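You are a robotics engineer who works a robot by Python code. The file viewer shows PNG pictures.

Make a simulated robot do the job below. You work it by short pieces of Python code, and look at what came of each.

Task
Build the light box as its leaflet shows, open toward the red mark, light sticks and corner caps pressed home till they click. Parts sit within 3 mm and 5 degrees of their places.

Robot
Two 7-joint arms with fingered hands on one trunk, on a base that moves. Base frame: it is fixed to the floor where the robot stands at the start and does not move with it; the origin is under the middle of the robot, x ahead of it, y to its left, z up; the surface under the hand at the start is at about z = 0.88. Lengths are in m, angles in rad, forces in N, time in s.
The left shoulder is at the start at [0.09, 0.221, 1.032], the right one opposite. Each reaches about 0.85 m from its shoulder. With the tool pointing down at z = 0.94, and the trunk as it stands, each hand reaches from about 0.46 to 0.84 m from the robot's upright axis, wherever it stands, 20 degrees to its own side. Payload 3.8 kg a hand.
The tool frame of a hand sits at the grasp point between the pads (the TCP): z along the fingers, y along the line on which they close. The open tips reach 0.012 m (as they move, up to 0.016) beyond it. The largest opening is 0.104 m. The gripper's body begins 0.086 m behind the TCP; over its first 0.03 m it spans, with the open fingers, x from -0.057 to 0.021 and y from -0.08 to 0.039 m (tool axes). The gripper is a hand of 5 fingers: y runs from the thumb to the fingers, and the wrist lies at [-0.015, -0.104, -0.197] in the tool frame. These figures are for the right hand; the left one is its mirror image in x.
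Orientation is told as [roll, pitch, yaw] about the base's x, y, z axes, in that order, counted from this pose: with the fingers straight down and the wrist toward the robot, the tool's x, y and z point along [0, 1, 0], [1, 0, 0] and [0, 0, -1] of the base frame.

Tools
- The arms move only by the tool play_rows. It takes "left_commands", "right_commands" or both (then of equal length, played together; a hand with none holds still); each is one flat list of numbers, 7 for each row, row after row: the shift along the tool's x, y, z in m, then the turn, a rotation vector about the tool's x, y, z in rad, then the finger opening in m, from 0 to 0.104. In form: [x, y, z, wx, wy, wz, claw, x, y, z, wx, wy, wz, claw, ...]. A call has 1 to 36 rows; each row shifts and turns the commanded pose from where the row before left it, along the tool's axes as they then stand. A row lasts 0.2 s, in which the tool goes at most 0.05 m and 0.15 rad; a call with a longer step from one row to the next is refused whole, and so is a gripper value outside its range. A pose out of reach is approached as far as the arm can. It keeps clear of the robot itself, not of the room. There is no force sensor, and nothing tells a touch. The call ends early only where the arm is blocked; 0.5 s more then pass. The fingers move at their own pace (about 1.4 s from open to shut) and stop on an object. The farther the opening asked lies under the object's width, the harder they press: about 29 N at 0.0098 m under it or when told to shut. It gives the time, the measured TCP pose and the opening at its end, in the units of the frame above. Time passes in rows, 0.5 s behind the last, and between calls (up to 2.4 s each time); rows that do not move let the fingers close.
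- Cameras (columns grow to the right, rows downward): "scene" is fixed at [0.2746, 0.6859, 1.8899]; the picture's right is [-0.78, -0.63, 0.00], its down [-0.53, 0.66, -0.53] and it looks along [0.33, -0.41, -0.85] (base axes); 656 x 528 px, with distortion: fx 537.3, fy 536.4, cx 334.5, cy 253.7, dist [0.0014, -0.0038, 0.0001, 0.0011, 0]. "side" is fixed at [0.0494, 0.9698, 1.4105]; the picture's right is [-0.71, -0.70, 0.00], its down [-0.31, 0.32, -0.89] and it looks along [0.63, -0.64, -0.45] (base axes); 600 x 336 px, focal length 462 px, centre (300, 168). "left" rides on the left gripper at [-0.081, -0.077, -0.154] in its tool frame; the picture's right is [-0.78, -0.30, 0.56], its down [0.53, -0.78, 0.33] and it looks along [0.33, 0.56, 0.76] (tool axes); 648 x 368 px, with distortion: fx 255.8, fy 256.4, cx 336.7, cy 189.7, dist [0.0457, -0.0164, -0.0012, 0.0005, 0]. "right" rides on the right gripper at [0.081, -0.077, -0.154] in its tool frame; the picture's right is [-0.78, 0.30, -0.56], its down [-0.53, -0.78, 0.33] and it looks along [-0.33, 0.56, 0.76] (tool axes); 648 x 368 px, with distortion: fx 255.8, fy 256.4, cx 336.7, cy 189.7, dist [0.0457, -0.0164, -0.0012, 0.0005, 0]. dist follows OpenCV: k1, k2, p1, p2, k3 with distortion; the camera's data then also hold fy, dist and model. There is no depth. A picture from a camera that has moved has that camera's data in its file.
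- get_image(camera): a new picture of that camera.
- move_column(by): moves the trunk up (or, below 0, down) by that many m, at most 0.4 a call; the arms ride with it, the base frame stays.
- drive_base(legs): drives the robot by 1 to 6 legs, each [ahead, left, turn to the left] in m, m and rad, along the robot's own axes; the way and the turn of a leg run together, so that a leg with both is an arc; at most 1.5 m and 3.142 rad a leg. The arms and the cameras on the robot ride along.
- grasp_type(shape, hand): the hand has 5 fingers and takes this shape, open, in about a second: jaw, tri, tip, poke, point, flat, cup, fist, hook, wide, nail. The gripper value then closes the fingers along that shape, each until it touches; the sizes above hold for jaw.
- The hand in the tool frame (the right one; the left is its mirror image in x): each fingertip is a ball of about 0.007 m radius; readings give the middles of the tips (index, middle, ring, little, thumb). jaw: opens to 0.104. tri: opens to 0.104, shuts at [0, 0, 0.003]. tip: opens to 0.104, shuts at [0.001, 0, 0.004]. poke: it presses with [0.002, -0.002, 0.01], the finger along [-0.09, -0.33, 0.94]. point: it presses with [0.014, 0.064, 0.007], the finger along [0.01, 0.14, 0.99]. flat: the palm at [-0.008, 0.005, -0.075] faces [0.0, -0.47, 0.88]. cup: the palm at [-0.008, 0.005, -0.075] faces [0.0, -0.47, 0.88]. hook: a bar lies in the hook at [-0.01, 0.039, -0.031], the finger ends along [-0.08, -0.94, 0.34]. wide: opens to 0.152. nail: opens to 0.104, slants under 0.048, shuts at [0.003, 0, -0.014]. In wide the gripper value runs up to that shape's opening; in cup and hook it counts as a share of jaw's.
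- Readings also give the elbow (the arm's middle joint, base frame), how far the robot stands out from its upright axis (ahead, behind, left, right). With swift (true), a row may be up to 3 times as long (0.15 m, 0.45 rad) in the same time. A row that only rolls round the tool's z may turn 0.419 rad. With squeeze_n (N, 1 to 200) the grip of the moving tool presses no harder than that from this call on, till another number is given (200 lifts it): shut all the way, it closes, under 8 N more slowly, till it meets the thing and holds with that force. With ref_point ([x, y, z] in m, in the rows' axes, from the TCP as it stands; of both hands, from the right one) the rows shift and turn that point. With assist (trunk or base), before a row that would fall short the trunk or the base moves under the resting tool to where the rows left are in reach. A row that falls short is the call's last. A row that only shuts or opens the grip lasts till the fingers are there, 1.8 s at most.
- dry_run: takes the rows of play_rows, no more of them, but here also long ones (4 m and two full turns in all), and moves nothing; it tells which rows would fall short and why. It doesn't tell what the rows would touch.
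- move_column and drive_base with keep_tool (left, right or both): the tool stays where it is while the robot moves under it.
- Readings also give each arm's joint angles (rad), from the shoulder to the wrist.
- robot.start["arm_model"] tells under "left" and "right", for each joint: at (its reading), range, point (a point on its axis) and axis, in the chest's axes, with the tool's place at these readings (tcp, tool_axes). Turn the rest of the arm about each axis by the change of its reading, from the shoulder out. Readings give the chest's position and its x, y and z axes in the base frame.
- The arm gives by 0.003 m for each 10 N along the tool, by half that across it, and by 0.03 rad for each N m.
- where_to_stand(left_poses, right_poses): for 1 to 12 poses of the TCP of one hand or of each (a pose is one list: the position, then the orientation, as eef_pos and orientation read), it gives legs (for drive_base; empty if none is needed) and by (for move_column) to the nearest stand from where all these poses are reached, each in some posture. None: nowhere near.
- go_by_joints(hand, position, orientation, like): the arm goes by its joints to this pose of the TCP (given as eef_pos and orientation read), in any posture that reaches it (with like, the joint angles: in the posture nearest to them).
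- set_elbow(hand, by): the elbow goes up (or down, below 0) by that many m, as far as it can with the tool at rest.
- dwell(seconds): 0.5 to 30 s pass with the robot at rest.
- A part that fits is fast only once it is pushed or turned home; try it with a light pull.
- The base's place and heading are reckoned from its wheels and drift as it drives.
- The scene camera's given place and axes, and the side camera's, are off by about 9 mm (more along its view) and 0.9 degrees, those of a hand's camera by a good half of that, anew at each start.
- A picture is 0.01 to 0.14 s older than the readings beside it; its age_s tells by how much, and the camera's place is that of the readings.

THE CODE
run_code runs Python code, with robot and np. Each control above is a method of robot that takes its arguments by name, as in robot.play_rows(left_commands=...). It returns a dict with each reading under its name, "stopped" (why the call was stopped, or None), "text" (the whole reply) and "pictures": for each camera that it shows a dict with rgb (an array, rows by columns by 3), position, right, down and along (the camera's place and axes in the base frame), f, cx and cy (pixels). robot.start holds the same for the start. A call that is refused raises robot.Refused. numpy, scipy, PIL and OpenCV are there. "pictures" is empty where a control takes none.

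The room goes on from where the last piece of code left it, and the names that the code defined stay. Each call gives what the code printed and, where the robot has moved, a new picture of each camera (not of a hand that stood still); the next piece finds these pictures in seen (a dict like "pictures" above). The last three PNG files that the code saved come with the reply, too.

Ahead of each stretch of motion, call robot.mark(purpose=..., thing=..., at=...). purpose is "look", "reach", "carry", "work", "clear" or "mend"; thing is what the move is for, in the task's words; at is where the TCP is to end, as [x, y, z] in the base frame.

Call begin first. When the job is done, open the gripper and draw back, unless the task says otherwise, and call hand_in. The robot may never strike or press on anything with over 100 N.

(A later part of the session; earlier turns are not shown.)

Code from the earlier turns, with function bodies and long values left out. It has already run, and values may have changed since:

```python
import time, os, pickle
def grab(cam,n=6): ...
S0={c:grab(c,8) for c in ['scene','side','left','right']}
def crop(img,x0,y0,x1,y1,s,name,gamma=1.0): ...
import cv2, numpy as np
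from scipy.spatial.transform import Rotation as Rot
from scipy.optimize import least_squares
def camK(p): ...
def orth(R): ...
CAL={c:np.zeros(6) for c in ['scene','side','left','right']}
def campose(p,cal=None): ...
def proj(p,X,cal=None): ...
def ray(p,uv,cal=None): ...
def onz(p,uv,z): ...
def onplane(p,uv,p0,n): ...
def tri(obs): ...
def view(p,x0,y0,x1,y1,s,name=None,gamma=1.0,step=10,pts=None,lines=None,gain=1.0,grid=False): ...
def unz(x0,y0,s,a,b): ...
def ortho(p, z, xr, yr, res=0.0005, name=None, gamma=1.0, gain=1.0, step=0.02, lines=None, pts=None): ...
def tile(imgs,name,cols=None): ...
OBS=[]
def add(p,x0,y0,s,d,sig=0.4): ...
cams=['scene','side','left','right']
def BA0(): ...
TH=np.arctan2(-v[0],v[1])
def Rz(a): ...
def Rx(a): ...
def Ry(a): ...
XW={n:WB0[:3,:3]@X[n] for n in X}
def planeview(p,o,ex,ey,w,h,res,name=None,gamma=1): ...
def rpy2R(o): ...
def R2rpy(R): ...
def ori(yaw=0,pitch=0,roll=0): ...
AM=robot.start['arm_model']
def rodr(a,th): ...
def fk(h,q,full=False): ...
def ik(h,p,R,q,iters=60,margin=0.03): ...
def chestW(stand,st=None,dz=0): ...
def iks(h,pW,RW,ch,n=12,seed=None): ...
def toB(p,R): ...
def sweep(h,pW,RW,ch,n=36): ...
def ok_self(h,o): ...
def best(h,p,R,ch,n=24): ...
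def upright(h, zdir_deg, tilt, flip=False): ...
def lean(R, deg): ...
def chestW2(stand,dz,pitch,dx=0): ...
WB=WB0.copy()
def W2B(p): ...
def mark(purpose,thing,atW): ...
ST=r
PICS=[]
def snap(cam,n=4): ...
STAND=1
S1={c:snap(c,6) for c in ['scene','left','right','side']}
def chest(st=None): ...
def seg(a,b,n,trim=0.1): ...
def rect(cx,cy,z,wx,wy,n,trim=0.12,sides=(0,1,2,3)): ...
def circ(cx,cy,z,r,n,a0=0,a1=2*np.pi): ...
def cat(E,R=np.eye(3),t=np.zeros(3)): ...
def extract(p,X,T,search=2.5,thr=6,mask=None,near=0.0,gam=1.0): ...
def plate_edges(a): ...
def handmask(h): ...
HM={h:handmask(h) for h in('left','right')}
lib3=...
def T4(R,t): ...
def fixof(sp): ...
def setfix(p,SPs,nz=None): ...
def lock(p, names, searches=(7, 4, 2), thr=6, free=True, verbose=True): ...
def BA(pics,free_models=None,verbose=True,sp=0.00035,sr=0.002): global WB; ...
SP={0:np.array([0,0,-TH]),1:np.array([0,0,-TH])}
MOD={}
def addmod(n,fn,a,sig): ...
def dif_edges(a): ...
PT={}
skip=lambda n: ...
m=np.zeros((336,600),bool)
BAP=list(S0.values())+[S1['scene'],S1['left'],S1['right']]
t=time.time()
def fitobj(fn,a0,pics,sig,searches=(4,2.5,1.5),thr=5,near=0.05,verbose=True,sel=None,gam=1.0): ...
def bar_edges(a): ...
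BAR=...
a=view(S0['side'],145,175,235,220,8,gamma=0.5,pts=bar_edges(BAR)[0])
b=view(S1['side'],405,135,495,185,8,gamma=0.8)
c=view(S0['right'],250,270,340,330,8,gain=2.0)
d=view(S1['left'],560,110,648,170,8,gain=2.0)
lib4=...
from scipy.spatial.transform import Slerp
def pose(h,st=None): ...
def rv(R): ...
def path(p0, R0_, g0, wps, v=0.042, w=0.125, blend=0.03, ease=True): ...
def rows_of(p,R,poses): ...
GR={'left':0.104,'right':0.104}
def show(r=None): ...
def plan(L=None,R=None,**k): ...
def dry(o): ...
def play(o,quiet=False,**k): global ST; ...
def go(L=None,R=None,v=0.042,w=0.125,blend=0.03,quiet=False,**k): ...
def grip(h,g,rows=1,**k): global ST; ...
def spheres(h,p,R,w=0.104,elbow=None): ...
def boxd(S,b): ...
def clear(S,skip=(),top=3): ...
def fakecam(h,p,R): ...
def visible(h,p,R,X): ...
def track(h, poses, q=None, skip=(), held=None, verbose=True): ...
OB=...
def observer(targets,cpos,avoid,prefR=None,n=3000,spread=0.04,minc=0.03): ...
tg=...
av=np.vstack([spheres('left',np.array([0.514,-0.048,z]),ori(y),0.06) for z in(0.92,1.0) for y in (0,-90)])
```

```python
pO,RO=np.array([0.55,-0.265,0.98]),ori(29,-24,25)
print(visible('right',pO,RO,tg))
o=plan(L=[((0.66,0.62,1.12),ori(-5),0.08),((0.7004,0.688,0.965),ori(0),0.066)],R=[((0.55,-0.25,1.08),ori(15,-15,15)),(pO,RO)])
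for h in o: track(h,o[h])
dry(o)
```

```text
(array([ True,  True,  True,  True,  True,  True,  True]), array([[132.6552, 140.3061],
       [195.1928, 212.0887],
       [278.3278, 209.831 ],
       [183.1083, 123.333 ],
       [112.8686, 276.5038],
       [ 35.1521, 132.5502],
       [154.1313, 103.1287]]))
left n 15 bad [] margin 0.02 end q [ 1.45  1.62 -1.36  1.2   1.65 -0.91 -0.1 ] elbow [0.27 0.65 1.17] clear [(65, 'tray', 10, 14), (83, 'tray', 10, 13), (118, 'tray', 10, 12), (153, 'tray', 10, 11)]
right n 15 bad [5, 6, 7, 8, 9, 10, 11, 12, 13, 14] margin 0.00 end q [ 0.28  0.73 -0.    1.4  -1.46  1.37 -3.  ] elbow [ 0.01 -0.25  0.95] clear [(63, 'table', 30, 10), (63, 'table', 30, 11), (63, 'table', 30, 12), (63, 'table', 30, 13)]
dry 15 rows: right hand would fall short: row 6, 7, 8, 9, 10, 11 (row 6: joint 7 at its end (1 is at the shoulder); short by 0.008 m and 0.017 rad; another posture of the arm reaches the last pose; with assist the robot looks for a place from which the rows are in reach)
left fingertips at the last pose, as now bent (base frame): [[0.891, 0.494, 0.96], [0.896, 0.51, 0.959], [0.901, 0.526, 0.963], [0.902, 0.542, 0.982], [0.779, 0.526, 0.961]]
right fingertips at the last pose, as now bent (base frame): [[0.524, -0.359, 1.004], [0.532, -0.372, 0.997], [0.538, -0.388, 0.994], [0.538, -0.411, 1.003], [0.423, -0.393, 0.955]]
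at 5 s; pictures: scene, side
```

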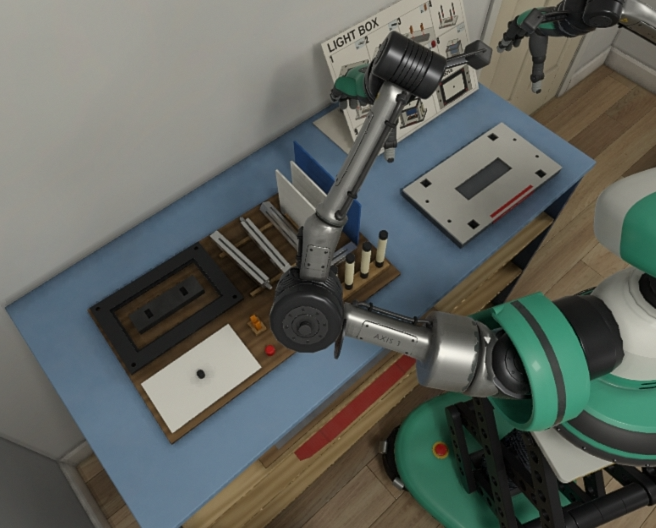

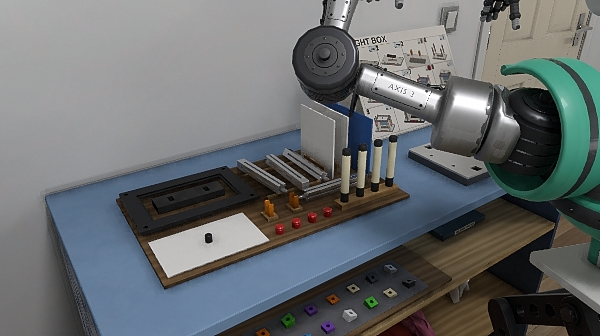

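```python
def observer(targets,cpos,avoid,n=5000,spread=0.04,minc=0.03,wrot=0.2,nout=3):
    ch=chest(); res=[]; p0,Rn=pose('right'); rg=np.random.default_rng(1); qn=np.array(ST['right_joint angles'])
    for k in range(n):
        R=ori(rg.uniform(-60,130),rg.uniform(-80,25),rg.uniform(-50,80)); c=np.array(cpos)+rg.uniform(-1,1,3)*spread
        p=c-R@np.array([0.081,-0.077,-0.154])
        if not visible('right',p,R,targets)[0].all(): continue
        S=spheres('right',p,R,GR['right']); cl=clear(S)[0][0]/1000
        if avoid is not None: cl=min(cl,(np.linalg.norm(S[:,None,:3]-avoid[None,:,:3],axis=2)-S[:,None,3]-avoid[None,:,3]).min())
        if cl<minc: continue
        res.append((np.linalg.norm(c-cpos)*10+wrot*np.linalg.norm(rv(Rn.T@R))-5*min(cl,0.06),p,R,cl,c))
    res.sort(key=lambda a:a[0]); out=[]; print(len(res),'candidates')
    for s,p,R,cl,c in res[:150]:
        o=[a for a in sweep('right',p,R,ch,24) if ok_self('right',a) and a[2]>0.2 and np.abs(a[0][4:]-qn[4:]).max()<1.6 and a[0][5]*qn[5]>0]
        if o:
            b=min(o,key=lambda a:np.linalg.norm(a[0]-qn))
            out.append((p,R)); print('p',np.round(p,3),'rpy',np.round(np.degrees(R2rpy(R))),'cam',np.round(c,3),'clear %.3f'%cl,'mg %.2f'%b[2],np.round(b[0],1))
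            if len(out)>=nout: break
    return out
ob=observer(tg,np.array([0.43,-0.32,1.07]),av,nout=6)
```

```text
77 candidates
at 5 s; pictures: none, as the robot has not moved
```

```python
def lst(h,p,R,n=12,ch=None,mg=0.1):
    for a in sweep(h,p,R,ch or chest(),n):
        if ok_self(h,a) and a[2]>mg: print('  ',np.round(a[0],2),'el',np.round(a[1],2),'mg %.2f'%a[2])
print('obs'); lst('right',pO,RO)
print('high'); lst('right',(0.53,-0.24,1.13),ori(20,-24,20))
print('stR'); lst('right',(0.479,-0.197,1.02),ori(0))
print('barplace'); lst('left',(0.514,-0.048,0.92),ori(0),24)
print('barpick'); lst('left',(0.70,0.688,0.905),ori(0))
```

```text
obs
   [1.84 0.03 2.2  0.84 2.04 1.74 1.53] el [ 0.28 -0.17  1.19] mg 0.26
   [ 1.84  0.03  2.2   0.84 -1.1  -1.74 -1.61] el [ 0.28 -0.17  1.19] mg 0.26
   [ 1.78  0.8  -2.05  0.84 -0.03  1.16  1.89] el [ 0.16 -0.29  1.17] mg 0.51
   [ 1.46  0.83 -1.34  0.84 -0.59  1.22  2.1 ] el [ 0.15 -0.3   1.12] mg 0.79
   [ 1.46  0.83 -1.34  0.84  2.55 -1.22 -1.04] el [ 0.15 -0.3   1.12] mg 0.31
   [ 1.19  0.71 -0.68  0.84 -1.11  1.37  2.24] el [ 0.16 -0.28  1.07] mg 0.64
   [ 1.19  0.71 -0.68  0.84  2.03 -1.37 -0.9 ] el [ 0.16 -0.28  1.07] mg 0.63
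   [ 1.08  0.5  -0.15  0.84 -1.6   1.57  2.28] el [ 0.18 -0.25  1.04] mg 0.44
   [ 1.08  0.5  -0.15  0.84  1.54 -1.57 -0.86] el [ 0.18 -0.25  1.04] mg 0.44
   [ 1.1   0.28  0.32  0.84 -2.09  1.76  2.23] el [ 0.22 -0.21  1.03] mg 0.25
   [ 1.1   0.28  0.32  0.84  1.05 -1.76 -0.92] el [ 0.22 -0.21  1.03] mg 0.25
   [ 1.22  0.09  0.77  0.84 -2.61  1.9   2.08] el [ 0.25 -0.17  1.05] mg 0.10
   [ 1.22  0.09  0.77  0.84  0.53 -1.9  -1.06] el [ 0.25 -0.17  1.05] mg 0.10
   [ 1.63 -0.05  1.72  0.84  2.56  1.89  1.67] el [ 0.29 -0.15  1.14] mg 0.11
   [ 1.63 -0.05  1.72  0.84 -0.58 -1.89 -1.47] el [ 0.29 -0.15  1.14] mg 0.11
high
   [ 2.26 -0.25  2.13  1.38  1.99  1.74  1.58] el [ 0.27 -0.08  1.31] mg 0.15
   [ 2.26 -0.25  2.13  1.38 -1.16 -1.74 -1.56] el [ 0.27 -0.08  1.31] mg 0.15
   [-0.71  2.17  0.73  1.38 -0.12  0.83  2.24] el [ 0.08 -0.31  1.27] mg 0.40
   [ 2.44  0.97 -2.41  1.38 -0.12  0.83  2.24] el [ 0.08 -0.31  1.27] mg 0.16
   [ 1.78  1.1  -1.45  1.38 -0.77  0.96  2.6 ] el [ 0.08 -0.33  1.18] mg 0.40
   [ 1.78  1.1  -1.45  1.38  2.37 -0.96 -0.54] el [ 0.08 -0.33  1.18] mg 0.49
   [ 1.23  0.91 -0.58  1.38 -1.28  1.23  2.78] el [ 0.11 -0.31  1.1 ] mg 0.22
   [ 1.23  0.91 -0.58  1.38  1.87 -1.23 -0.36] el [ 0.11 -0.31  1.1 ] mg 0.78
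   [ 1.07  0.58 -0.08  1.38 -1.7   1.54  2.81] el [ 0.17 -0.26  1.05] mg 0.19
   [ 1.07  0.58 -0.08  1.38  1.44 -1.54 -0.33] el [ 0.17 -0.26  1.05] mg 0.47
   [ 1.11  0.24  0.3   1.38 -2.14  1.83  2.7 ] el [ 0.23 -0.2   1.04] mg 0.17
   [ 1.11  0.24  0.3   1.38  1.   -1.84 -0.44] el [ 0.23 -0.2   1.04] mg 0.17
stR
   [-0.46  2.29  0.51  1.93 -1.4   0.61 -2.61] el [ 0.07 -0.28  1.32] mg 0.27
   [-0.46  2.29  0.51  1.93  1.74 -0.61  0.53] el [ 0.07 -0.28  1.32] mg 0.27
   [ 2.01  1.14 -1.8   1.93 -1.73  1.01 -2.61] el [ 0.07 -0.33  1.21] mg 0.40
   [ 2.01  1.14 -1.8   1.93  1.41 -1.01  0.53] el [ 0.07 -0.33  1.21] mg 0.58
   [ 1.11  0.98 -0.73  1.93 -2.02  1.4  -2.74] el [ 0.09 -0.31  1.09] mg 0.27
   [ 1.11  0.98 -0.73  1.93  1.12 -1.4   0.41] el [ 0.09 -0.31  1.09] mg 0.58
   [ 0.82  0.58 -0.24  1.93  0.79 -1.74  0.17] el [ 0.13 -0.25  0.99] mg 0.27
barplace
   [ 0.74 -0.25 -0.7   1.56 -0.35 -1.85  0.92] el [0.3  0.23 0.95] mg 0.15
   [ 1.04  0.   -1.02  1.56  0.15 -1.89  1.28] el [0.38 0.27 1.  ] mg 0.12
   [ 1.21  0.09 -1.2   1.56 -2.74  1.84 -1.68] el [0.41 0.29 1.04] mg 0.12
   [ 1.21  0.09 -1.2   1.56  0.4  -1.84  1.46] el [0.41 0.29 1.04] mg 0.17
   [ 1.4   0.14 -1.4   1.56 -2.51  1.76 -1.53] el [0.43 0.29 1.09] mg 0.25
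   [ 1.4   0.14 -1.4   1.56  0.63 -1.76  1.62] el [0.43 0.29 1.09] mg 0.25
   [ 1.59  0.15 -1.61  1.56 -2.3   1.64 -1.4 ] el [0.44 0.29 1.14] mg 0.37
   [ 1.59  0.15 -1.61  1.56  0.84 -1.64  1.75] el [0.44 0.29 1.14] mg 0.37
   [ 1.79  0.13 -1.81  1.56 -2.11  1.5  -1.29] el [0.44 0.29 1.19] mg 0.51
   [ 1.79  0.13 -1.81  1.56  1.04 -1.5   1.85] el [0.44 0.29 1.19] mg 0.51
   [ 1.97  0.06 -2.    1.56 -1.92  1.34 -1.22] el [0.43 0.27 1.24] mg 0.46
   [ 1.97  0.06 -2.    1.56  1.22 -1.34  1.92] el [0.43 0.27 1.24] mg 0.46
   [ 2.14 -0.04 -2.18  1.56 -1.74  1.17 -1.17] el [0.4  0.25 1.28] mg 0.37
   [ 2.14 -0.04 -2.18  1.56  1.4  -1.17  1.97] el [0.4  0.25 1.28] mg 0.37
   [ 2.29 -0.16 -2.34  1.56 -1.55  1.   -1.15] el [0.37 0.23 1.31] mg 0.22
   [ 2.29 -0.16 -2.34  1.56  1.59 -1.    1.99] el [0.37 0.23 1.31] mg 0.22
barpick
   [2.21 0.59 2.27 1.18 1.43 0.75 1.64] el [0.42 0.48 1.26] mg 0.30
   [ 2.21  0.59  2.27  1.18 -1.71 -0.75 -1.5 ] el [0.42 0.48 1.26] mg 0.30
   [1.91 0.43 1.99 1.18 1.86 1.02 1.67] el [0.44 0.43 1.21] mg 0.58
   [ 1.91  0.43  1.99  1.18 -1.28 -1.02 -1.47] el [0.44 0.43 1.21] mg 0.58
   [1.6  0.35 1.68 1.18 2.25 1.27 1.81] el [0.45 0.41 1.14] mg 0.61
   [ 1.6   0.35  1.68  1.18 -0.89 -1.27 -1.33] el [0.45 0.41 1.14] mg 0.74
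   [1.27 0.36 1.36 1.18 2.65 1.44 2.03] el [0.43 0.42 1.06] mg 0.21
   [ 1.27  0.36  1.36  1.18 -0.49 -1.44 -1.12] el [0.43 0.42 1.06] mg 0.57
   [ 0.96  0.47  1.06  1.18 -0.06 -1.51 -0.85] el [0.39 0.46 1.01] mg 0.49
   [ 0.67  0.65  0.79  1.18  0.36 -1.47 -0.58] el [0.35 0.52 0.99] mg 0.53
   [ 0.41  0.89  0.55  1.18 -2.37  1.33  2.79] el [0.31 0.58 1.01] mg 0.21
   [ 0.41  0.89  0.55  1.18  0.77 -1.33 -0.35] el [0.31 0.58 1.01] mg 0.68
   [ 0.15  1.17  0.34  1.18  1.16 -1.1  -0.18] el [0.28 0.62 1.06] mg 0.91
   [-0.22  1.47  0.29  1.18  1.57 -0.83 -0.12] el [0.27 0.64 1.14] mg 0.93
   [-0.12  1.77 -0.25  1.18  2.11 -0.57 -0.23] el [0.29 0.63 1.21] mg 0.75
   [-0.41  2.06 -0.4   1.18 -0.16  0.41  2.43] el [0.33 0.6  1.26] mg 0.51
   [-0.66  2.33 -0.62  1.18  0.82  0.51  1.84] el [0.37 0.54 1.28] mg 0.24
   [-0.66  2.33 -0.62  1.18 -2.32 -0.51 -1.3 ] el [0.37 0.54 1.28] mg 0.24
at 5 s; pictures: none, as the robot has not moved
```

```python
mark('reach','dark bar',(0.7004,0.688,0.965))
ST=robot.grasp_type(shape='tri',hand='left'); print(ST['left_fingertips'],ST['left_grip_width'])
go(L=[((0.66,0.62,1.12),ori(-5),0.08),((0.7004,0.688,0.965),ori(0),0.066)])
print(ST['left_fingertips'])
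def joints(h,p,R,like=None):
    global ST
    kw={} if like is None else dict(like=[float(a) for a in like])
    ST=robot.go_by_joints(hand=h,position=[float(a) for a in W2B(p)],orientation=[float(a) for a in R2rpy(WB[:3,:3].T@R)],**kw); show()
mark('look','base plate',pO)
try:
    joints('right',(0.53,-0.25,1.15),ori(20,-24,20),[1.4,0.95,-0.8,1.38,1.9,-1.2,-0.36])
    o=plan(R=[(pO,RO)]); track('right',o['right']); dry(o)
except robot.Refused as e: print('refused',e)
```

```text
[[-0.0082, 0.0576, 0.0034], [0.0085, 0.0592, 0.0045], [0.0246, -0.007, -0.0521], [0.0357, -0.0091, -0.0536], [-0.0001, -0.0593, 0.0017]] 0.1019
left miss mm [ 0.4  0.8 -0.1] deg [ 0.06  0.06 -0.04]
t 9.2 stopped None
 left p [700.8 688.8 964.9] rpy [ 0.1  0.1 -0. ] w 68.8 q [ 1.41  1.61 -1.31  1.19  1.65 -0.91 -0.11]
 right p [ 522.3  -39.2 1226.2] rpy [ -0.2   0.2 -19. ] w 103.6 q [ 2.04  0.47 -1.24  1.56 -1.84  1.76 -2.12] 
 chest [0.0864, 0.1655, 1.17] base [0.0832, 0.1661, -0.565]
[[-0.0079, 0.0412, 0.0047], [0.0088, 0.0401, 0.0041], [0.0254, -0.0068, -0.0547], [0.0368, -0.0083, -0.0608], [0.0, -0.0411, 0.0029]]
t 14.6 stopped None
 left p [700.8 688.  964.9] rpy [ 0.1  0.1 -0. ] w 68.9 q [ 1.41  1.61 -1.31  1.19  1.65 -0.91 -0.1 ]
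 right p [ 530.4 -250.1 1150.1] rpy [ 19.8 -24.   20.1] w 104.0 q [ 1.47  1.   -0.91  1.32  2.07 -1.16 -0.42] 
 chest [0.0869, 0.1654, 1.1697] base [0.0832, 0.1661, -0.565]
right n 6 bad [] margin 0.64 end q [ 1.27  0.77 -0.91  0.85  2.22 -1.31 -0.94] elbow [ 0.15 -0.29  1.09] clear [(63, 'table', 30, 5), (80, 'table', 30, 4), (108, 'plate', 30, 3), (136, 'plate', 30, 2)]
dry 6 rows: every row is in reach
right fingertips at the last pose, as now bent (base frame): [[0.523, -0.359, 1.003], [0.531, -0.372, 0.996], [0.537, -0.388, 0.993], [0.537, -0.411, 1.002], [0.422, -0.394, 0.954]]
at 15 s; pictures: scene, right, left, side
```

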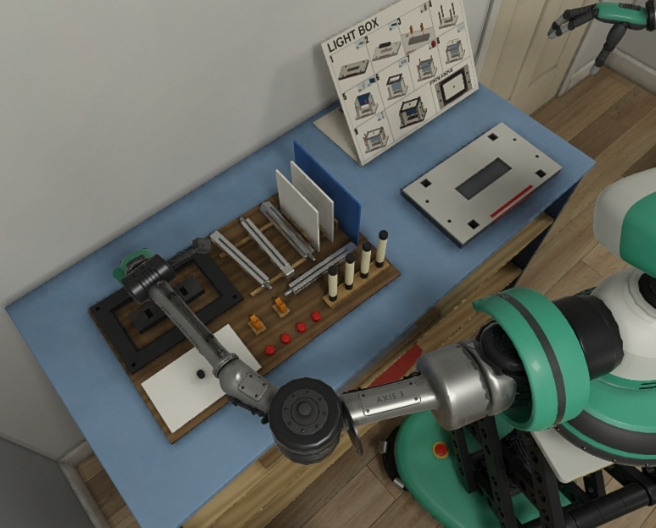

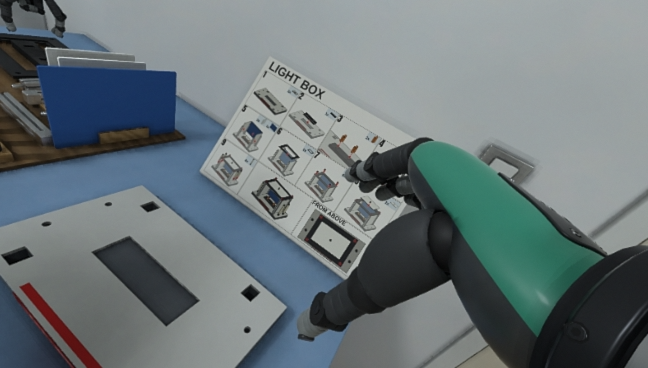

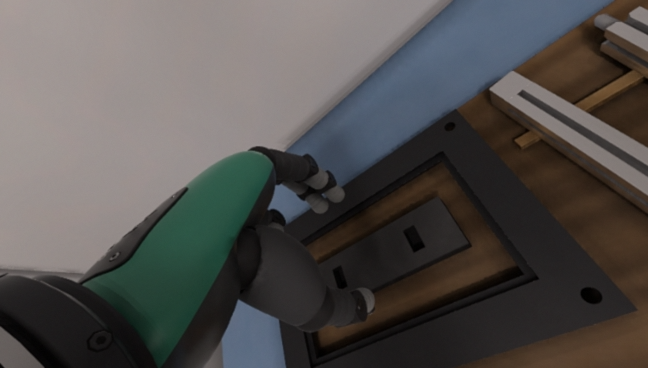

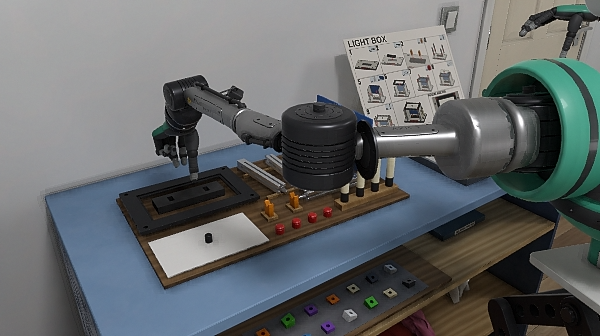

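```python
def snap(cam,n=4):
    p=grab(cam,n); p['st']=ST; p['stand']=STAND; p['id']=len(PICS); setfix(p,SP); PICS.append(p)
    if cam in HM: p['mask']=HM[cam]
    return p
pr1=snap('right'); pl=snap('left',6); sc=snap('scene',6)
go(R=[(pO,RO)])
pr2=snap('right')
for p in(pr1,pr2): lock(p,['plate']); BAP.append(p)
def frame_edges(a):
    x,y,yaw,z,wx,wy,ix,iy,hx,hy,r=a
    E=rect(0,0,0,wx,wy,12,0.05)
    for i in(-1,1):
        for j in(-1,1): E+=circ(i*hx,j*hy,0,r,8)
    return cat(E,Rz(yaw),np.array([x,y,z]))
FR0=[0.701,0.688,-0.005,0.904,0.175,0.254,0.115,0.195,0.075,0.1147,0.004]
view(pl,270,60,648,368,3.5,'a.png',gamma=0.6,step=20,pts=np.vstack([bar_edges(BAR)[0],frame_edges(FR0)[0]]))
```

```text
right miss mm [-1.1  0.9 -0.8] deg [ 0.2   0.04 -0.25]
t 16.4 stopped None
 left p [700.2 688.1 965.3] rpy [ 0.1  0.1 -0. ] w 68.9 q [ 1.41  1.62 -1.31  1.2   1.65 -0.91 -0.1 ]
 right p [ 548.9 -264.1  979.2] rpy [ 25.2 -24.1  28.7] w 104.0 q [ 1.28  0.78 -0.93  0.86  2.24 -1.3  -0.94] 
 chest [0.0867, 0.1657, 1.169] base [0.0832, 0.1662, -0.565]
right n 118 / 118 rms 0.13 d [-1.9  2.3  0.6 -3.2 -3.8 -2.8]
right n 153 / 155 rms 0.21 d [-2.9  3.9  1.9 -1.9 -5.2 -5.4]
at 16 s; pictures: scene, right, side, a.png
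```

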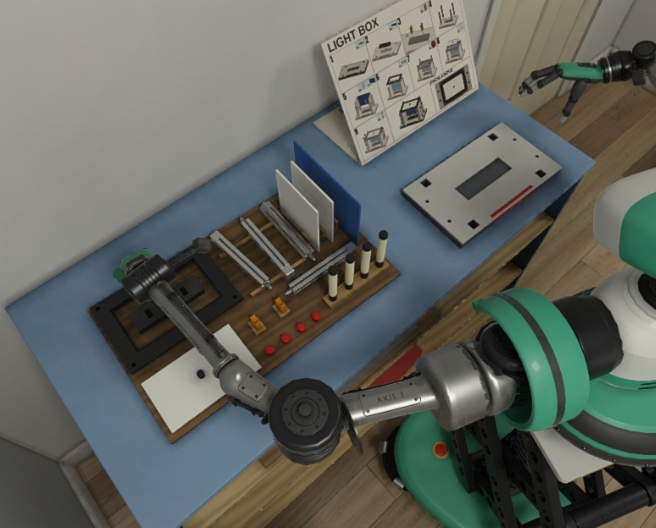

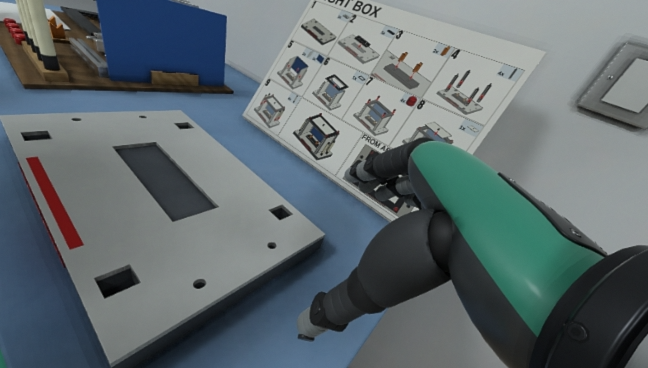

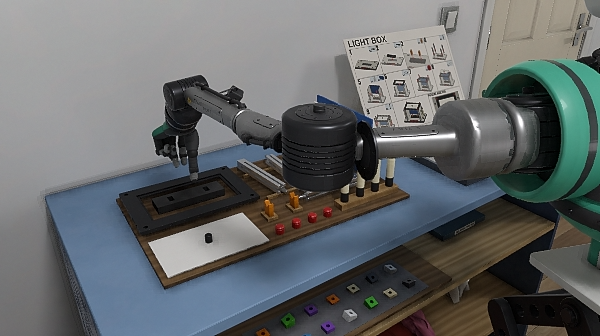

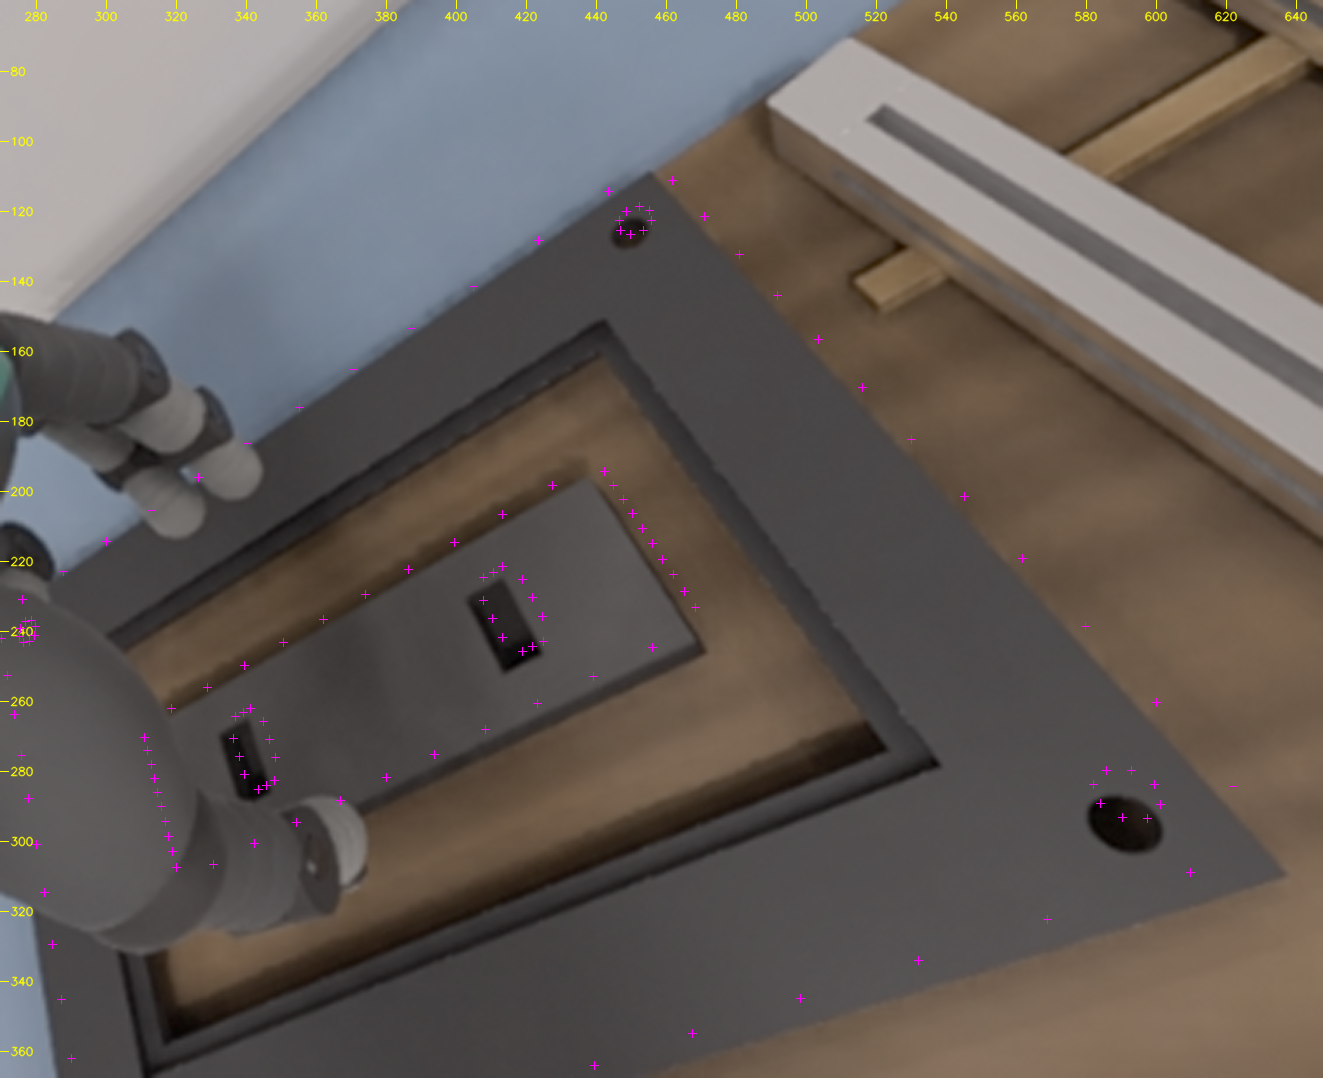

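```python
src=open('lib3.py').read().replace("        return np.concatenate(r)\n    pm=","        for X,uv,sg in p.get('to',[]): r.append((proj(toolcam(p),X,cal)-uv)/sg)\n        return np.concatenate(r)\n    pm=")
src+=r'''
def toolcam(p):
    h=p['cam']; st=p.get('st',robot.start); q={k:v for k,v in p.items() if k!='fix'}
    q['fix']=np.linalg.inv(T4(rpy2R(st[h+'_orientation']),np.array(st[h+'_eef_pos']))); return q
def handpose(p,h=None):
    # hand pose in W that goes with a picture (with its fitted reading noise)
    h=h or p['cam']; st=p['st']; F=p['fix'] if h==p['cam'] else fixof(SP[p['stand']])
    M=F@T4(rpy2R(st[h+'_orientation']),np.array(st[h+'_eef_pos'])); return M[:3,3],M[:3,:3]
'''
open('lib3.py','w').write(src); exec(src)
tc=toolcam(pl); ft=np.array(pl['st']['left_fingertips'])
def ballout(c,r,cam,n=24):
    t=campose(cam)[1]; d=(c-t)/np.linalg.norm(c-t); u=np.cross(d,[0,0,1.]); u/=np.linalg.norm(u); v=np.cross(d,u); a=np.linspace(0,2*np.pi,n)
    return c+r*(np.cos(a)[:,None]*u+np.sin(a)[:,None]*v)
a=view(tc,295,165,355,225,10,gamma=0.6,lines=[ballout(ft[i],0.007,tc) for i in(0,1)],pts=ft[:2])
b=view(tc,330,275,390,335,10,gamma=0.6,lines=[ballout(ft[i],0.007,tc) for i in(4,)],pts=ft[4:])
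tile([a,b],'a.png')
def frame_edges(a):
    x,y,yaw,z,wx,wy,ix,iy,hx,hy,r=a
    E=rect(0,0,0,wx,wy,12,0.05)+rect(0,0,0,ix,iy,8,0.08,sides=(3,))
    for i in(-1,1):
        for j in(-1,1): E+=circ(i*hx,j*hy,0,r,8)
    return cat(E,Rz(yaw),np.array([x,y,z]))
for n,(a_,b_) in dict(fFR=(630,233),fNR=(1125,824),slR=(504,625),slL=(244,759)).items(): pl.setdefault('po',{})[n]=(unz(270,60,3.5,a_,b_),0.6)
BAP.append(pl); BA(BAP,verbose=2); print({k:PT[k] for k in('fFR','fNR','fFL','fNL','slR','slL')})
```

```text
rms [0.33 0.34 0.57 0.24 0.25 0.29 0.22 0.19 0.23 0.22]
left [ -1.4  -6.5  -0.2 -13.1  -2.5   3.8] +- [1.5 1.6 1.5 2.2 2.4 2.1]
right [-2.7  1.1 -1.6  4.9  5.2 -6.9] +- [1.7 1.2 1.3 1.7 1.7 1.6]
stand [ -0.3   2.1 222.2] [1.1 1.5 1.7]
plate [514.  -48.    0.  906.4 340.9 190.5  75.1 115.1  20.2  35.1 150.2   4.1  44.5 150.7]
dif [530.5 716.4  -5.9 892.  117.5 196.7]
nz [[0.2, 2.0], [0.3, 1.0], [0.1, 1.8], [0.2, 1.5], [0.3, 2.3], [0.2, 1.7], [0.1, 1.0]]
{'fFR': array([0.7741, 0.5751, 0.905 ]), 'fNR': array([0.6237, 0.5763, 0.9051]), 'fFL': array([0.7783, 0.8051, 0.9018]), 'fNL': array([0.6263, 0.8062, 0.9034]), 'slR': array([0.6994, 0.6505, 0.9074]), 'slL': array([0.701 , 0.7307, 0.9073])}
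at 16 s; pictures: a.png
```

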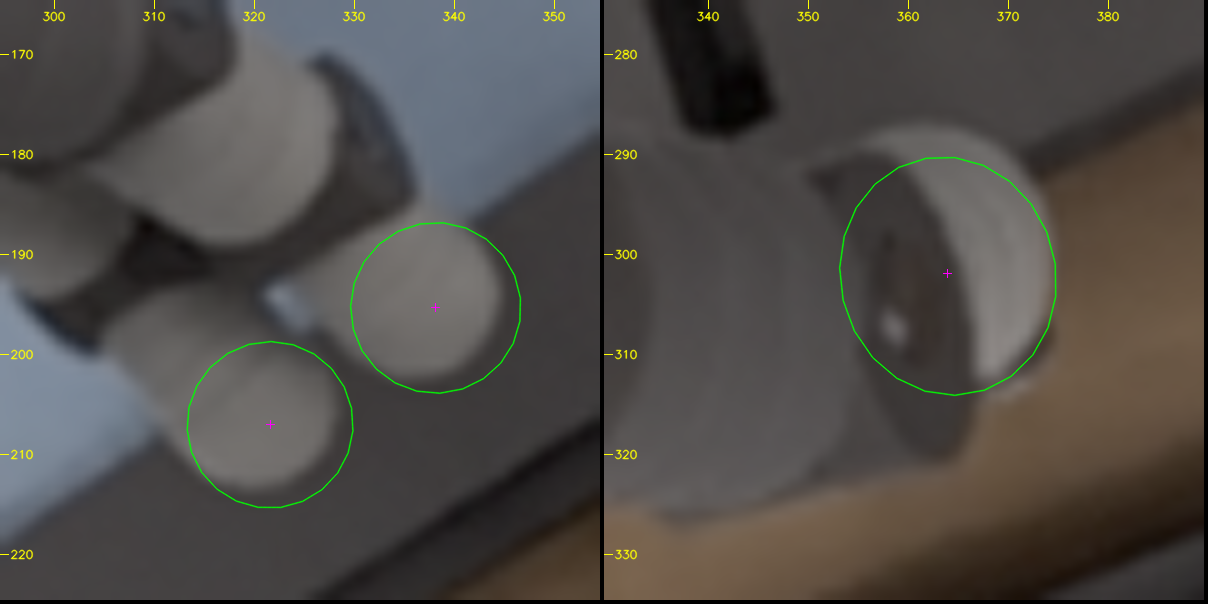

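```python
pl['to']=[(ft[0],np.array([336.3,193.8]),0.9),(ft[1],np.array([319.8,205.0]),0.9),(ft[4],np.array([362.6,299.8]),1.5)]
BA(BAP,verbose=0)
c=(PT['slL']+PT['slR'])/2
addmod('bar',bar_edges,[c[0],c[1],-0.01,c[2],0.044,0.149,0.0205,0.0105,0.04],[.01,.01,.05,.01,.002,.002,.002,.002,.001])
c=(PT['fFR']+PT['fNL']+PT['fNR']+PT['fFL'])/4
addmod('frame',frame_edges,[c[0],c[1],-0.01,0.904,0.176,0.256,0.117,0.197,0.075,0.115,0.0045],[.01,.01,.05,.01,.004,.004,.004,.004,.001,.001,.002])
HM['left_tri']=HM['left']
lock(pl,['bar','frame'],(3,2,1.5),thr=2); lock(S0['scene'],['bar','frame','plate','dif'][:2],(2,1.5),thr=2); lock(S0['side'],['bar','frame'],(1.5,1.5),thr=2)
BA(BAP,verbose=2)
view(pl,270,60,648,368,3,'a.png',gamma=0.6,step=20,pts=np.vstack([bar_edges(MOD['bar'][1])[0],frame_edges(MOD['frame'][1])[0]]))
```

```text
left n 92 / 95 rms 0.24 d [-0.9  0.6 -0.8 -3.3 -5.8 -0. ]
scene n 137 / 152 rms 0.21 d [-0.6  0.6  0.6  1.9 -0.8 -3.7]
side n 142 / 151 rms 0.25 d [ 3.6  2.9  0.4  0.1  0.4 -4.2]
rms [0.28 0.35 0.59 0.24 0.25 0.28 0.22 0.19 0.23 0.25]
left [ -0.3  -5.4   0.2 -13.6  -2.9   2.3] +- [0.6 0.6 1.2 1.9 2.1 1.9]
right [-3.4  1.6 -1.2  5.   4.7 -7.5] +- [1.3 0.9 1.  1.6 1.6 1.6]
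stand [  0.2   2.1 221.5] [0.7 1.3 1.6]
plate [514.  -48.   -0.  905.7 340.7 190.4  75.1 115.1  20.2  35.  150.1   4.1  44.5 150.6]
dif [530.  716.   -6.2 892.4 117.3 196.3]
bar [699.8 690.   -7.1 906.7  44.  149.4  20.5  10.7  40. ]
frame [700.  690.1  -6.5 903.6 176.2 255.9 117.2 197.   75.2 115.    4.4]
nz [[0.3, 2.3], [0.3, 1.2], [0.1, 1.6], [0.2, 1.4], [0.3, 2.1], [0.3, 1.8], [0.2, 2.3]]
at 16 s; pictures: a.png
```

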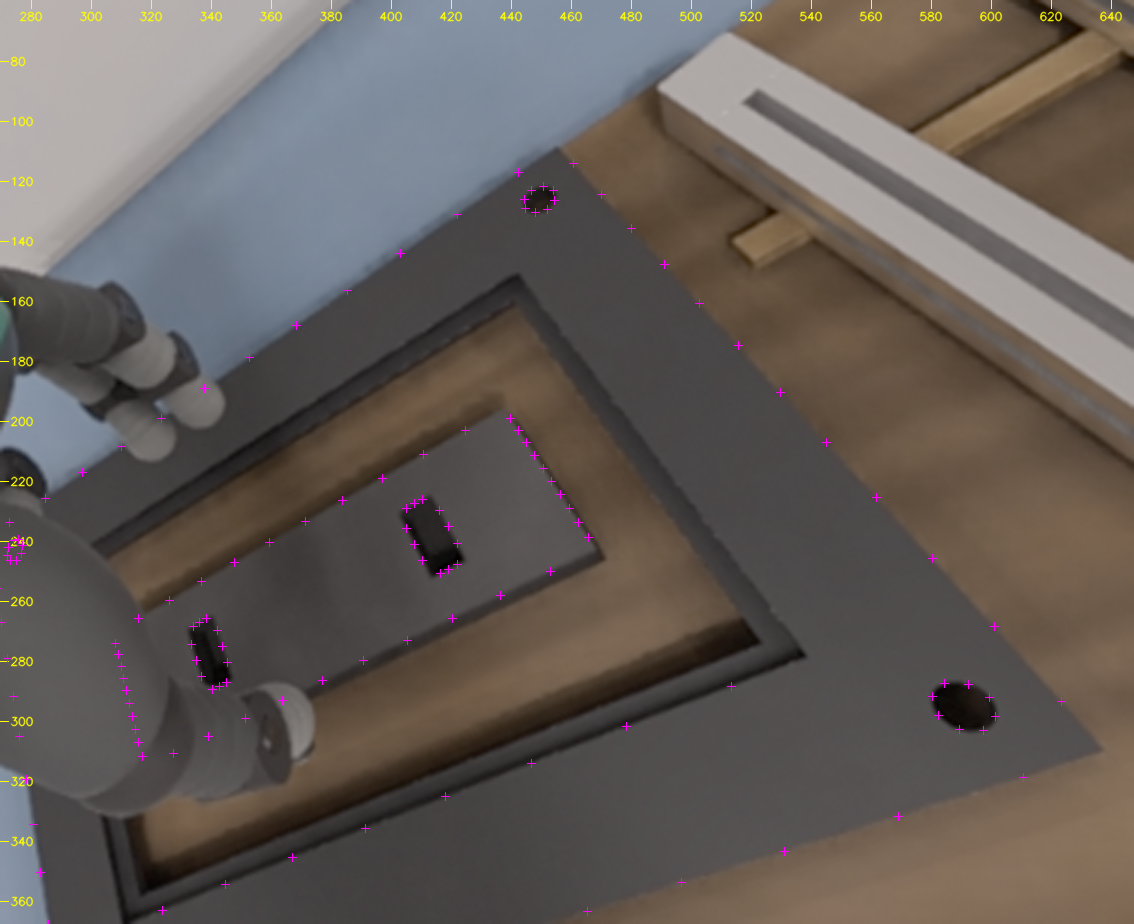

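```python
a=MOD['plate'][1]; zP=a[3]
def box(cx,cy,z,wx,wy): return np.array([(cx-wx/2,cy-wy/2,z),(cx+wx/2,cy-wy/2,z),(cx+wx/2,cy+wy/2,z),(cx-wx/2,cy+wy/2,z),(cx-wx/2,cy-wy/2,z)])
i1=view(pr2,105,135,225,230,6,gain=1.5,pts=[(0.536,-0.048+y,zP-d) for y in(-0.05,0.0,0.05) for d in(0,0.005,0.01)])
i2=view(pr2,85,255,215,305,6,gain=1.3)
tile([i1,i2],'a.png')
```

```text
at 16 s; pictures: a.png
```

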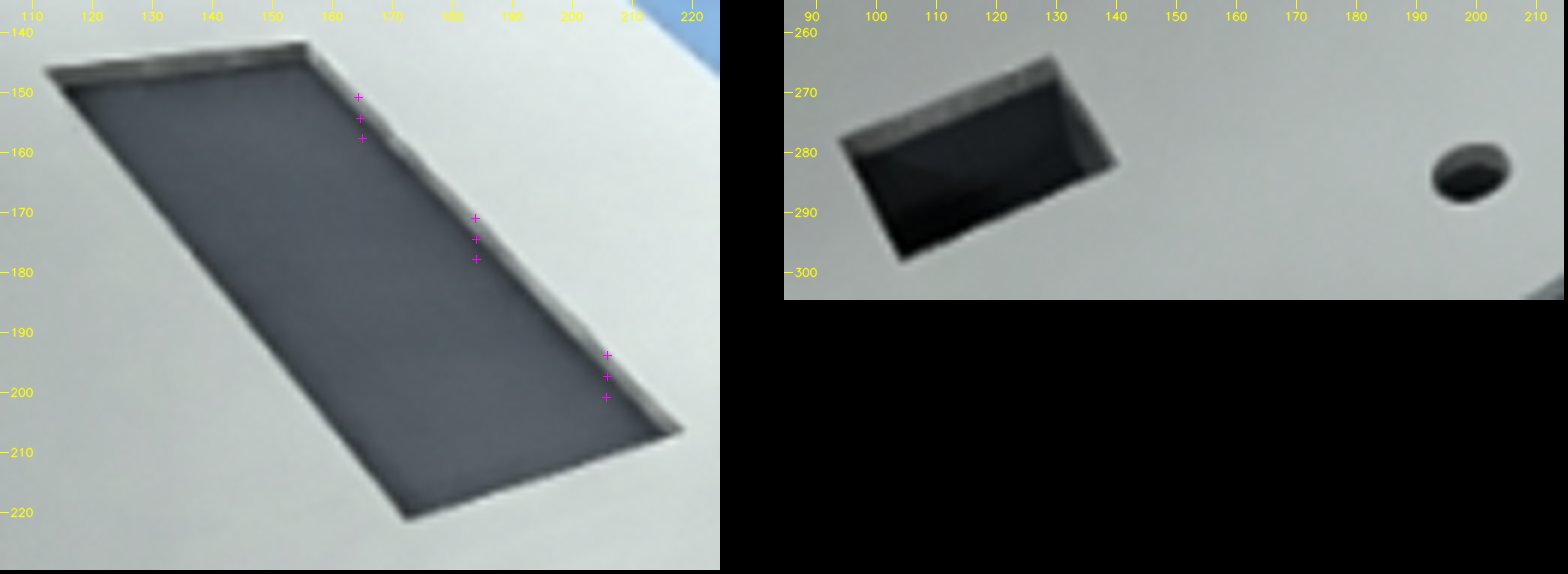

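```python
b=MOD['bar'][1]; Rg=ori(np.degrees(b[2])); pg=np.array([b[0],b[1],b[3]-0.0025])
mark('reach','dark bar',pg)
go(L=[(pg+[0,0,0.02],Rg,0.060),(pg,Rg,0.060,0.02)])
grip('left',0.0,squeeze_n=25); show()
pg_st=ST; plg=snap('left')
```

```text
left miss mm [-0.1  0.6  0.1] deg [ 0.06  0.06 -0.02]
t 17.3 stopped None
 left p [699.8 690.6 904.3] rpy [ 0.1  0.1 -0.4] w 60.9 q [ 1.31  1.6  -1.4   1.18  1.75 -0.74 -0.14]
 right p [ 546.1 -264.7  978.7] rpy [ 25.3 -23.9  28.3] w 104.0 q [ 1.28  0.77 -0.93  0.86  2.24 -1.3  -0.94] 
 chest [0.0869, 0.1655, 1.1689] base [0.0832, 0.1662, -0.565]
grip 0.0347 [[-0.0076, 0.0247, 0.0043], [0.0078, 0.0251, 0.0033], [0.0248, -0.0072, -0.0596], [0.0365, -0.0068, -0.0651], [-0.0001, -0.0281, 0.0035]] None
t 19.1 stopped None
 left p [701.3 689.9 902.7] rpy [ 0.1  0.1 -0.4] w 34.7 q [ 1.31  1.6  -1.4   1.18  1.75 -0.74 -0.14]
 right p [ 546.2 -264.7  978.7] rpy [ 25.3 -23.9  28.3] w 104.0 q [ 1.28  0.77 -0.93  0.86  2.24 -1.3  -0.94] 
 chest [0.087, 0.1656, 1.1689] base [0.0832, 0.1661, -0.565]
at 19 s; pictures: scene, left, side
```

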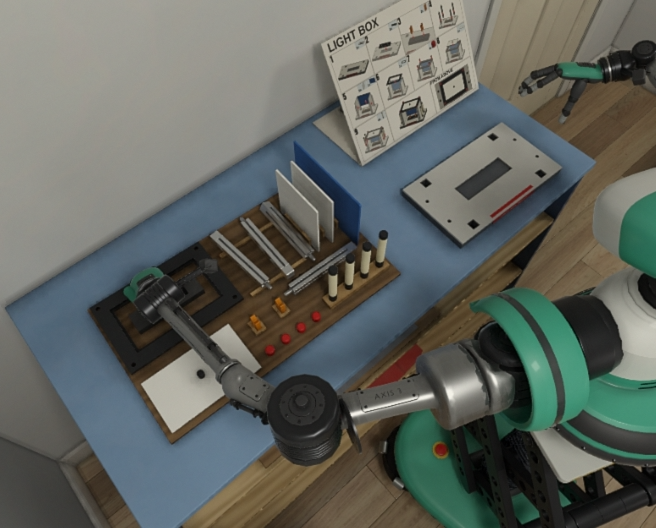

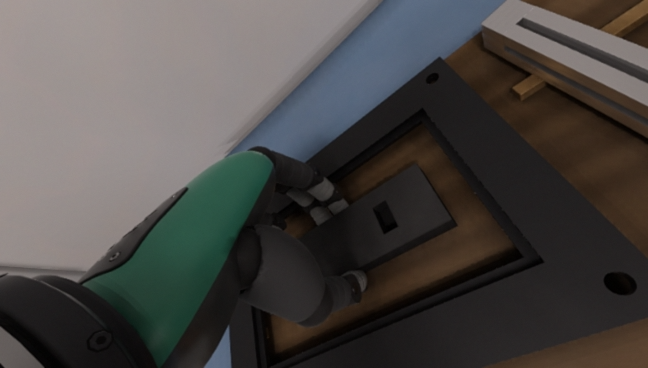

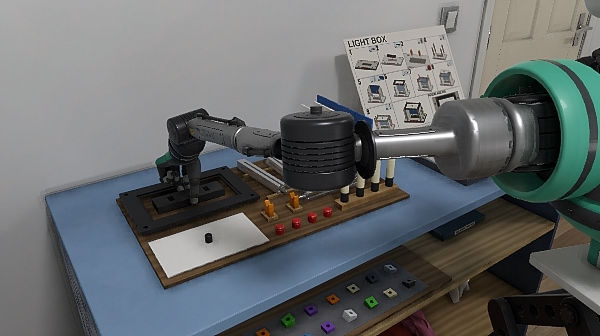

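```python
OB['plate']=(0.419,0.609,-0.218,0.122,0.88,0.906); OB['table']=(0.38,0.93,-0.32,0.95,0.8,0.881); OB['tray']=(0.456,0.795,0.267,0.82,0.88,0.888)
lock(plg,['frame'],(3,2,1.5),thr=2); BAP.append(plg)
p,R=pose('left'); ph=np.array([0.514,-0.048,zP+0.0155+0.010])
o=plan(L=[(p+[0,0,0.03],None,None,0.025),((0.67,0.62,1.07),None),((0.62,0.45,1.11),ori(0)),((0.55,0.16,1.10),None),((0.514,-0.03,1.0),None),(ph+[0,0,0.03],None),(ph,ori(0),None,0.025)])
track('left',o['left'],held=[(x,0,-0.006+0.012,0.025) for x in(-0.06,0,0.06)],skip=('tray','plate')); r=dry(o)
if 'every row' in r['text']:
    mark('carry','dark bar',ph); play(o); pl=snap('left'); pr=snap('right')
```

```text
left n 33 / 34 rms 0.19 d [-0.7  0.2  1.6 -7.  -5.8  1.4]
left n 25 bad [] margin 0.09 end q [ 1.5   0.15 -1.46  1.57  0.73 -1.73  1.66] elbow [0.44 0.29 1.11] clear [(3, 'table', 0, 0, 'held'), (19, 'table', 0, 24, 'held'), (24, 'table', 10, 0), (32, 'blue', 2, 14, 'held')]
dry 25 rows: every row is in reach
left fingertips at the last pose, as now bent (base frame): [[0.51, -0.176, 0.93], [0.515, -0.16, 0.931], [0.487, -0.136, 0.993], [0.49, -0.126, 0.999], [0.461, -0.156, 0.93]]
left miss mm [-1.4  0.   1. ] deg [-0.4   0.06 -0.09]
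t 24.8 stopped None
 left p [512.6 -48.  932.2] rpy [-0.4  0.1 -0.1] w 33.7 q [ 1.59  0.16 -1.56  1.57  0.83 -1.67  1.72]
 right p [ 545.9 -264.8  978.5] rpy [ 25.3 -23.9  28.3] w 104.0 q [ 1.28  0.77 -0.93  0.85  2.24 -1.3  -0.94] 
 chest [0.0867, 0.1654, 1.1696] base [0.0832, 0.1661, -0.565]
at 25 s; pictures: scene, left, side
```

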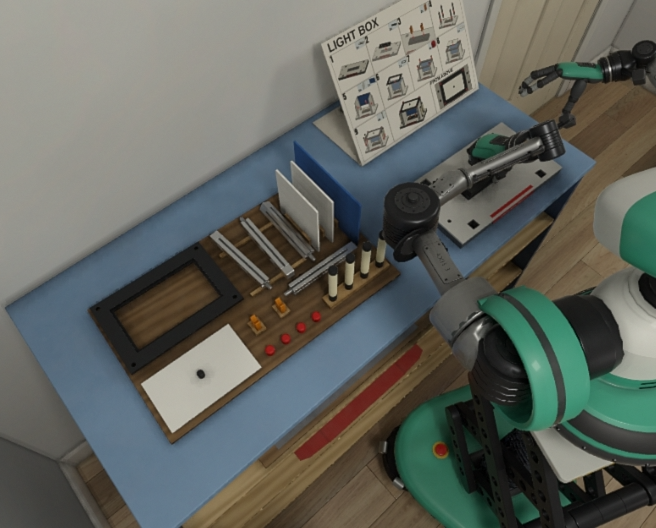

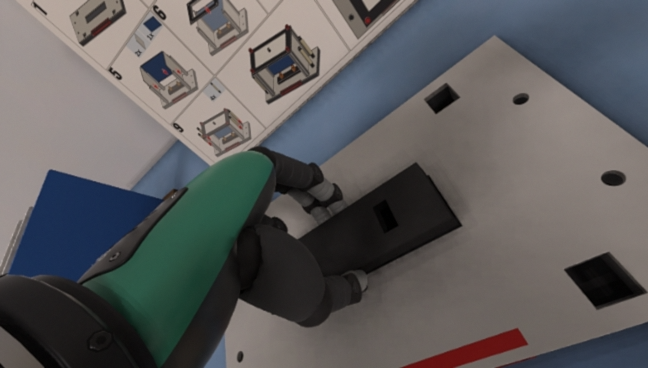

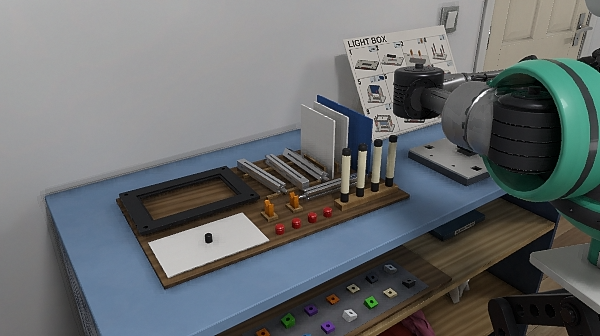

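```python
lib5=r'''
def hullmask(p,Xs,grow=3):
    H,W=p['rgb'].shape[:2]; m=np.zeros((H,W),np.uint8)
    for X in Xs:
        R,t=campose(p); X=np.asarray(X,float); X=X[((X-t)@R)[:,2]>0.02]
        if len(X)<3: continue
        uv=np.clip(proj(p,X),-3000,3000); cv2.fillConvexPoly(m,cv2.convexHull(np.round(uv).astype(np.int32)),1)
    return cv2.dilate(m,np.ones((2*grow+1,)*2,np.uint8))>0 if grow else m>0
def armmask(p,h,w=None,grow=2):
    st=p['st']; pp,R=handpose(p,h); F=fixof(SP[p['stand']]); el=F[:3,:3]@np.array(st[h+'_elbow'])+F[:3,3]
    S=spheres(h,pp,R,st[h+'_grip_width'] if w is None else w,el)
    if st[h+'_shape'] in('tri','tip'): S=np.delete(S,list(range(16,26)),0)
    Rc,t=campose(p); o=[]
    for s in S:
        if np.linalg.norm(s[:3]-t)>s[3]*1.3 and ((s[:3]-t)@Rc)[2]>0.03: o.append(ballout(s[:3],s[3]*1.1,p,12))
    return hullmask(p,o,grow)
def corners(c,R,size):
    return np.array([[i,j,k] for i in(-.5,.5) for j in(-.5,.5) for k in(-.5,.5)])*size@R.T+c
def boxedges(c,R,size,cam,n=10,trim=0.06,only=None,sil=False):
    # edges of a box that face the camera position
    size=np.array(size,float); v=(cam-c)@R; E=[]
    for ax in range(3):
        if only is not None and ax not in only: continue
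        a,b=[k for k in range(3) if k!=ax]
        for sa in(-1,1):
            for sb in(-1,1):
                fa=sa*v[a]>size[a]/2; fb=sb*v[b]>size[b]/2
                if (fa!=fb) or (fa and fb and not sil):
                    p0=np.zeros(3);p0[a]=sa*size[a]/2;p0[b]=sb*size[b]/2;p1=p0.copy();p0[ax]=-size[ax]/2;p1[ax]=size[ax]/2
                    E.append(seg(p0,p1,n[ax] if np.ndim(n) else n,trim))
    return E
def relock(p,names=('plate',),occ=(),searches=(4,2,1.5),add=True,thr=6):
    base=HM[p['cam']].copy() if p['cam'] in HM else np.zeros(p['rgb'].shape[:2],bool)
    for h in('left','right'):
        if h!=p['cam']: base|=armmask(p,h)
    p['mask']=base|hullmask(p,list(occ)+list(OCC.values()),3); d=lock(p,list(names),searches,thr); p['mask']=base
    if add and not any(q is p for q in BAP): BAP.append(p)
    return d
def tight(p,names=('plate',)):
    # copy of a picture whose camera pose is fitted to the plate alone
    q=dict(p); F0=p['fix']; c=campose(p)[1]
    def f(d):
        Rn=Rot.from_rotvec(d[3:]).as_matrix(); q['fix']=T4(Rn,c-Rn@c+d[:3])@F0; r=[]
        for n in names:
            if n in p['eo']:
                I,U,N=p['eo'][n]; r.append(np.sum((proj(q,MOD[n][0](MOD[n][1])[0][I])-U)*N,1)/0.3)
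        return np.concatenate(r+[d/np.array([.0006]*3+[.002]*3)])
    d=least_squares(f,np.zeros(6),loss='soft_l1',x_scale=1e-3).x; f(d); return q
def Rv(v): return Rot.from_rotvec(v).as_matrix()
'''
open('lib5.py','w').write(lib5); exec(lib5); OCC={}
pp,R=pose('left'); cb=pp+[0,0,0.0025-0.009]
occ=[corners(cb-[0,0,0.008],np.eye(3),(0.052,0.16,0.04))]
relock(pl,occ=occ); relock(pr,occ=occ); BA(BAP,verbose=2)
def barfn(a,p):
    R=Rv(a[3:6]); E=boxedges(np.zeros(3),np.eye(3),a[6:9],(campose(p)[1]-cb0)@np.eye(3),n=(6,12,2))
    E+=rect(0,0.04,a[8]/2,0.0205,0.0107,3,0.25)+rect(0,-0.04,a[8]/2,0.0205,0.0107,3,0.25)
    return cat(E,R,a[:3])
cb0=cb.copy()
a0=np.array([*cb,0,0,0,0.044,0.1494,0.018])
i1=view(pl,290,140,490,300,4,gamma=0.55,pts=barfn(a0,pl)[0],step=20); i2=view(pr,80,90,280,250,4,gamma=0.7,pts=barfn(a0,pr)[0],step=20)
tile([i1,i2],'a.png')
```

```text
left n 62 / 70 rms 0.26 d [ 1.5  1.3  0.8 -3.3  6.   2.4]
right n 105 / 105 rms 0.19 d [-0.4 -0.7 -0.6  0.6 -2.8  1.1]
rms [0.29 0.34 0.61 0.23 0.27 0.31 0.21 0.2  0.21 0.31 0.52 0.33 0.24]
left [ -1.   -5.4   0.3 -14.   -1.    0.8] +- [0.5 0.5 1.  1.4 1.5 1.4]
right [-3.3  2.3 -1.9  6.1  5.  -7.5] +- [0.8 0.7 0.9 1.4 1.4 1.3]
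stand [  0.6   2.3 221.6] [0.6 0.9 1.2]
plate [514.  -48.   -0.  905.6 340.9 190.6  75.2 115.3  20.3  35.1 150.2   4.2  44.5 150.8]
dif [530.  716.9  -5.7 891.6 117.5 196.7]
bar [700.3 690.9  -6.7 905.8  44.  149.7  20.6  10.7  40.1]
frame [700.2 691.1  -5.9 902.8 176.2 256.5 116.8 197.   75.3 115.3   4.4]
nz [[0.2, 3.5], [0.4, 1.5], [0.1, 2.3], [0.2, 1.1], [0.3, 1.9], [0.5, 1.8], [0.8, 1.4], [0.7, 4.8], [0.1, 2.5], [0.3, 1.1]]
at 25 s; pictures: a.png
```

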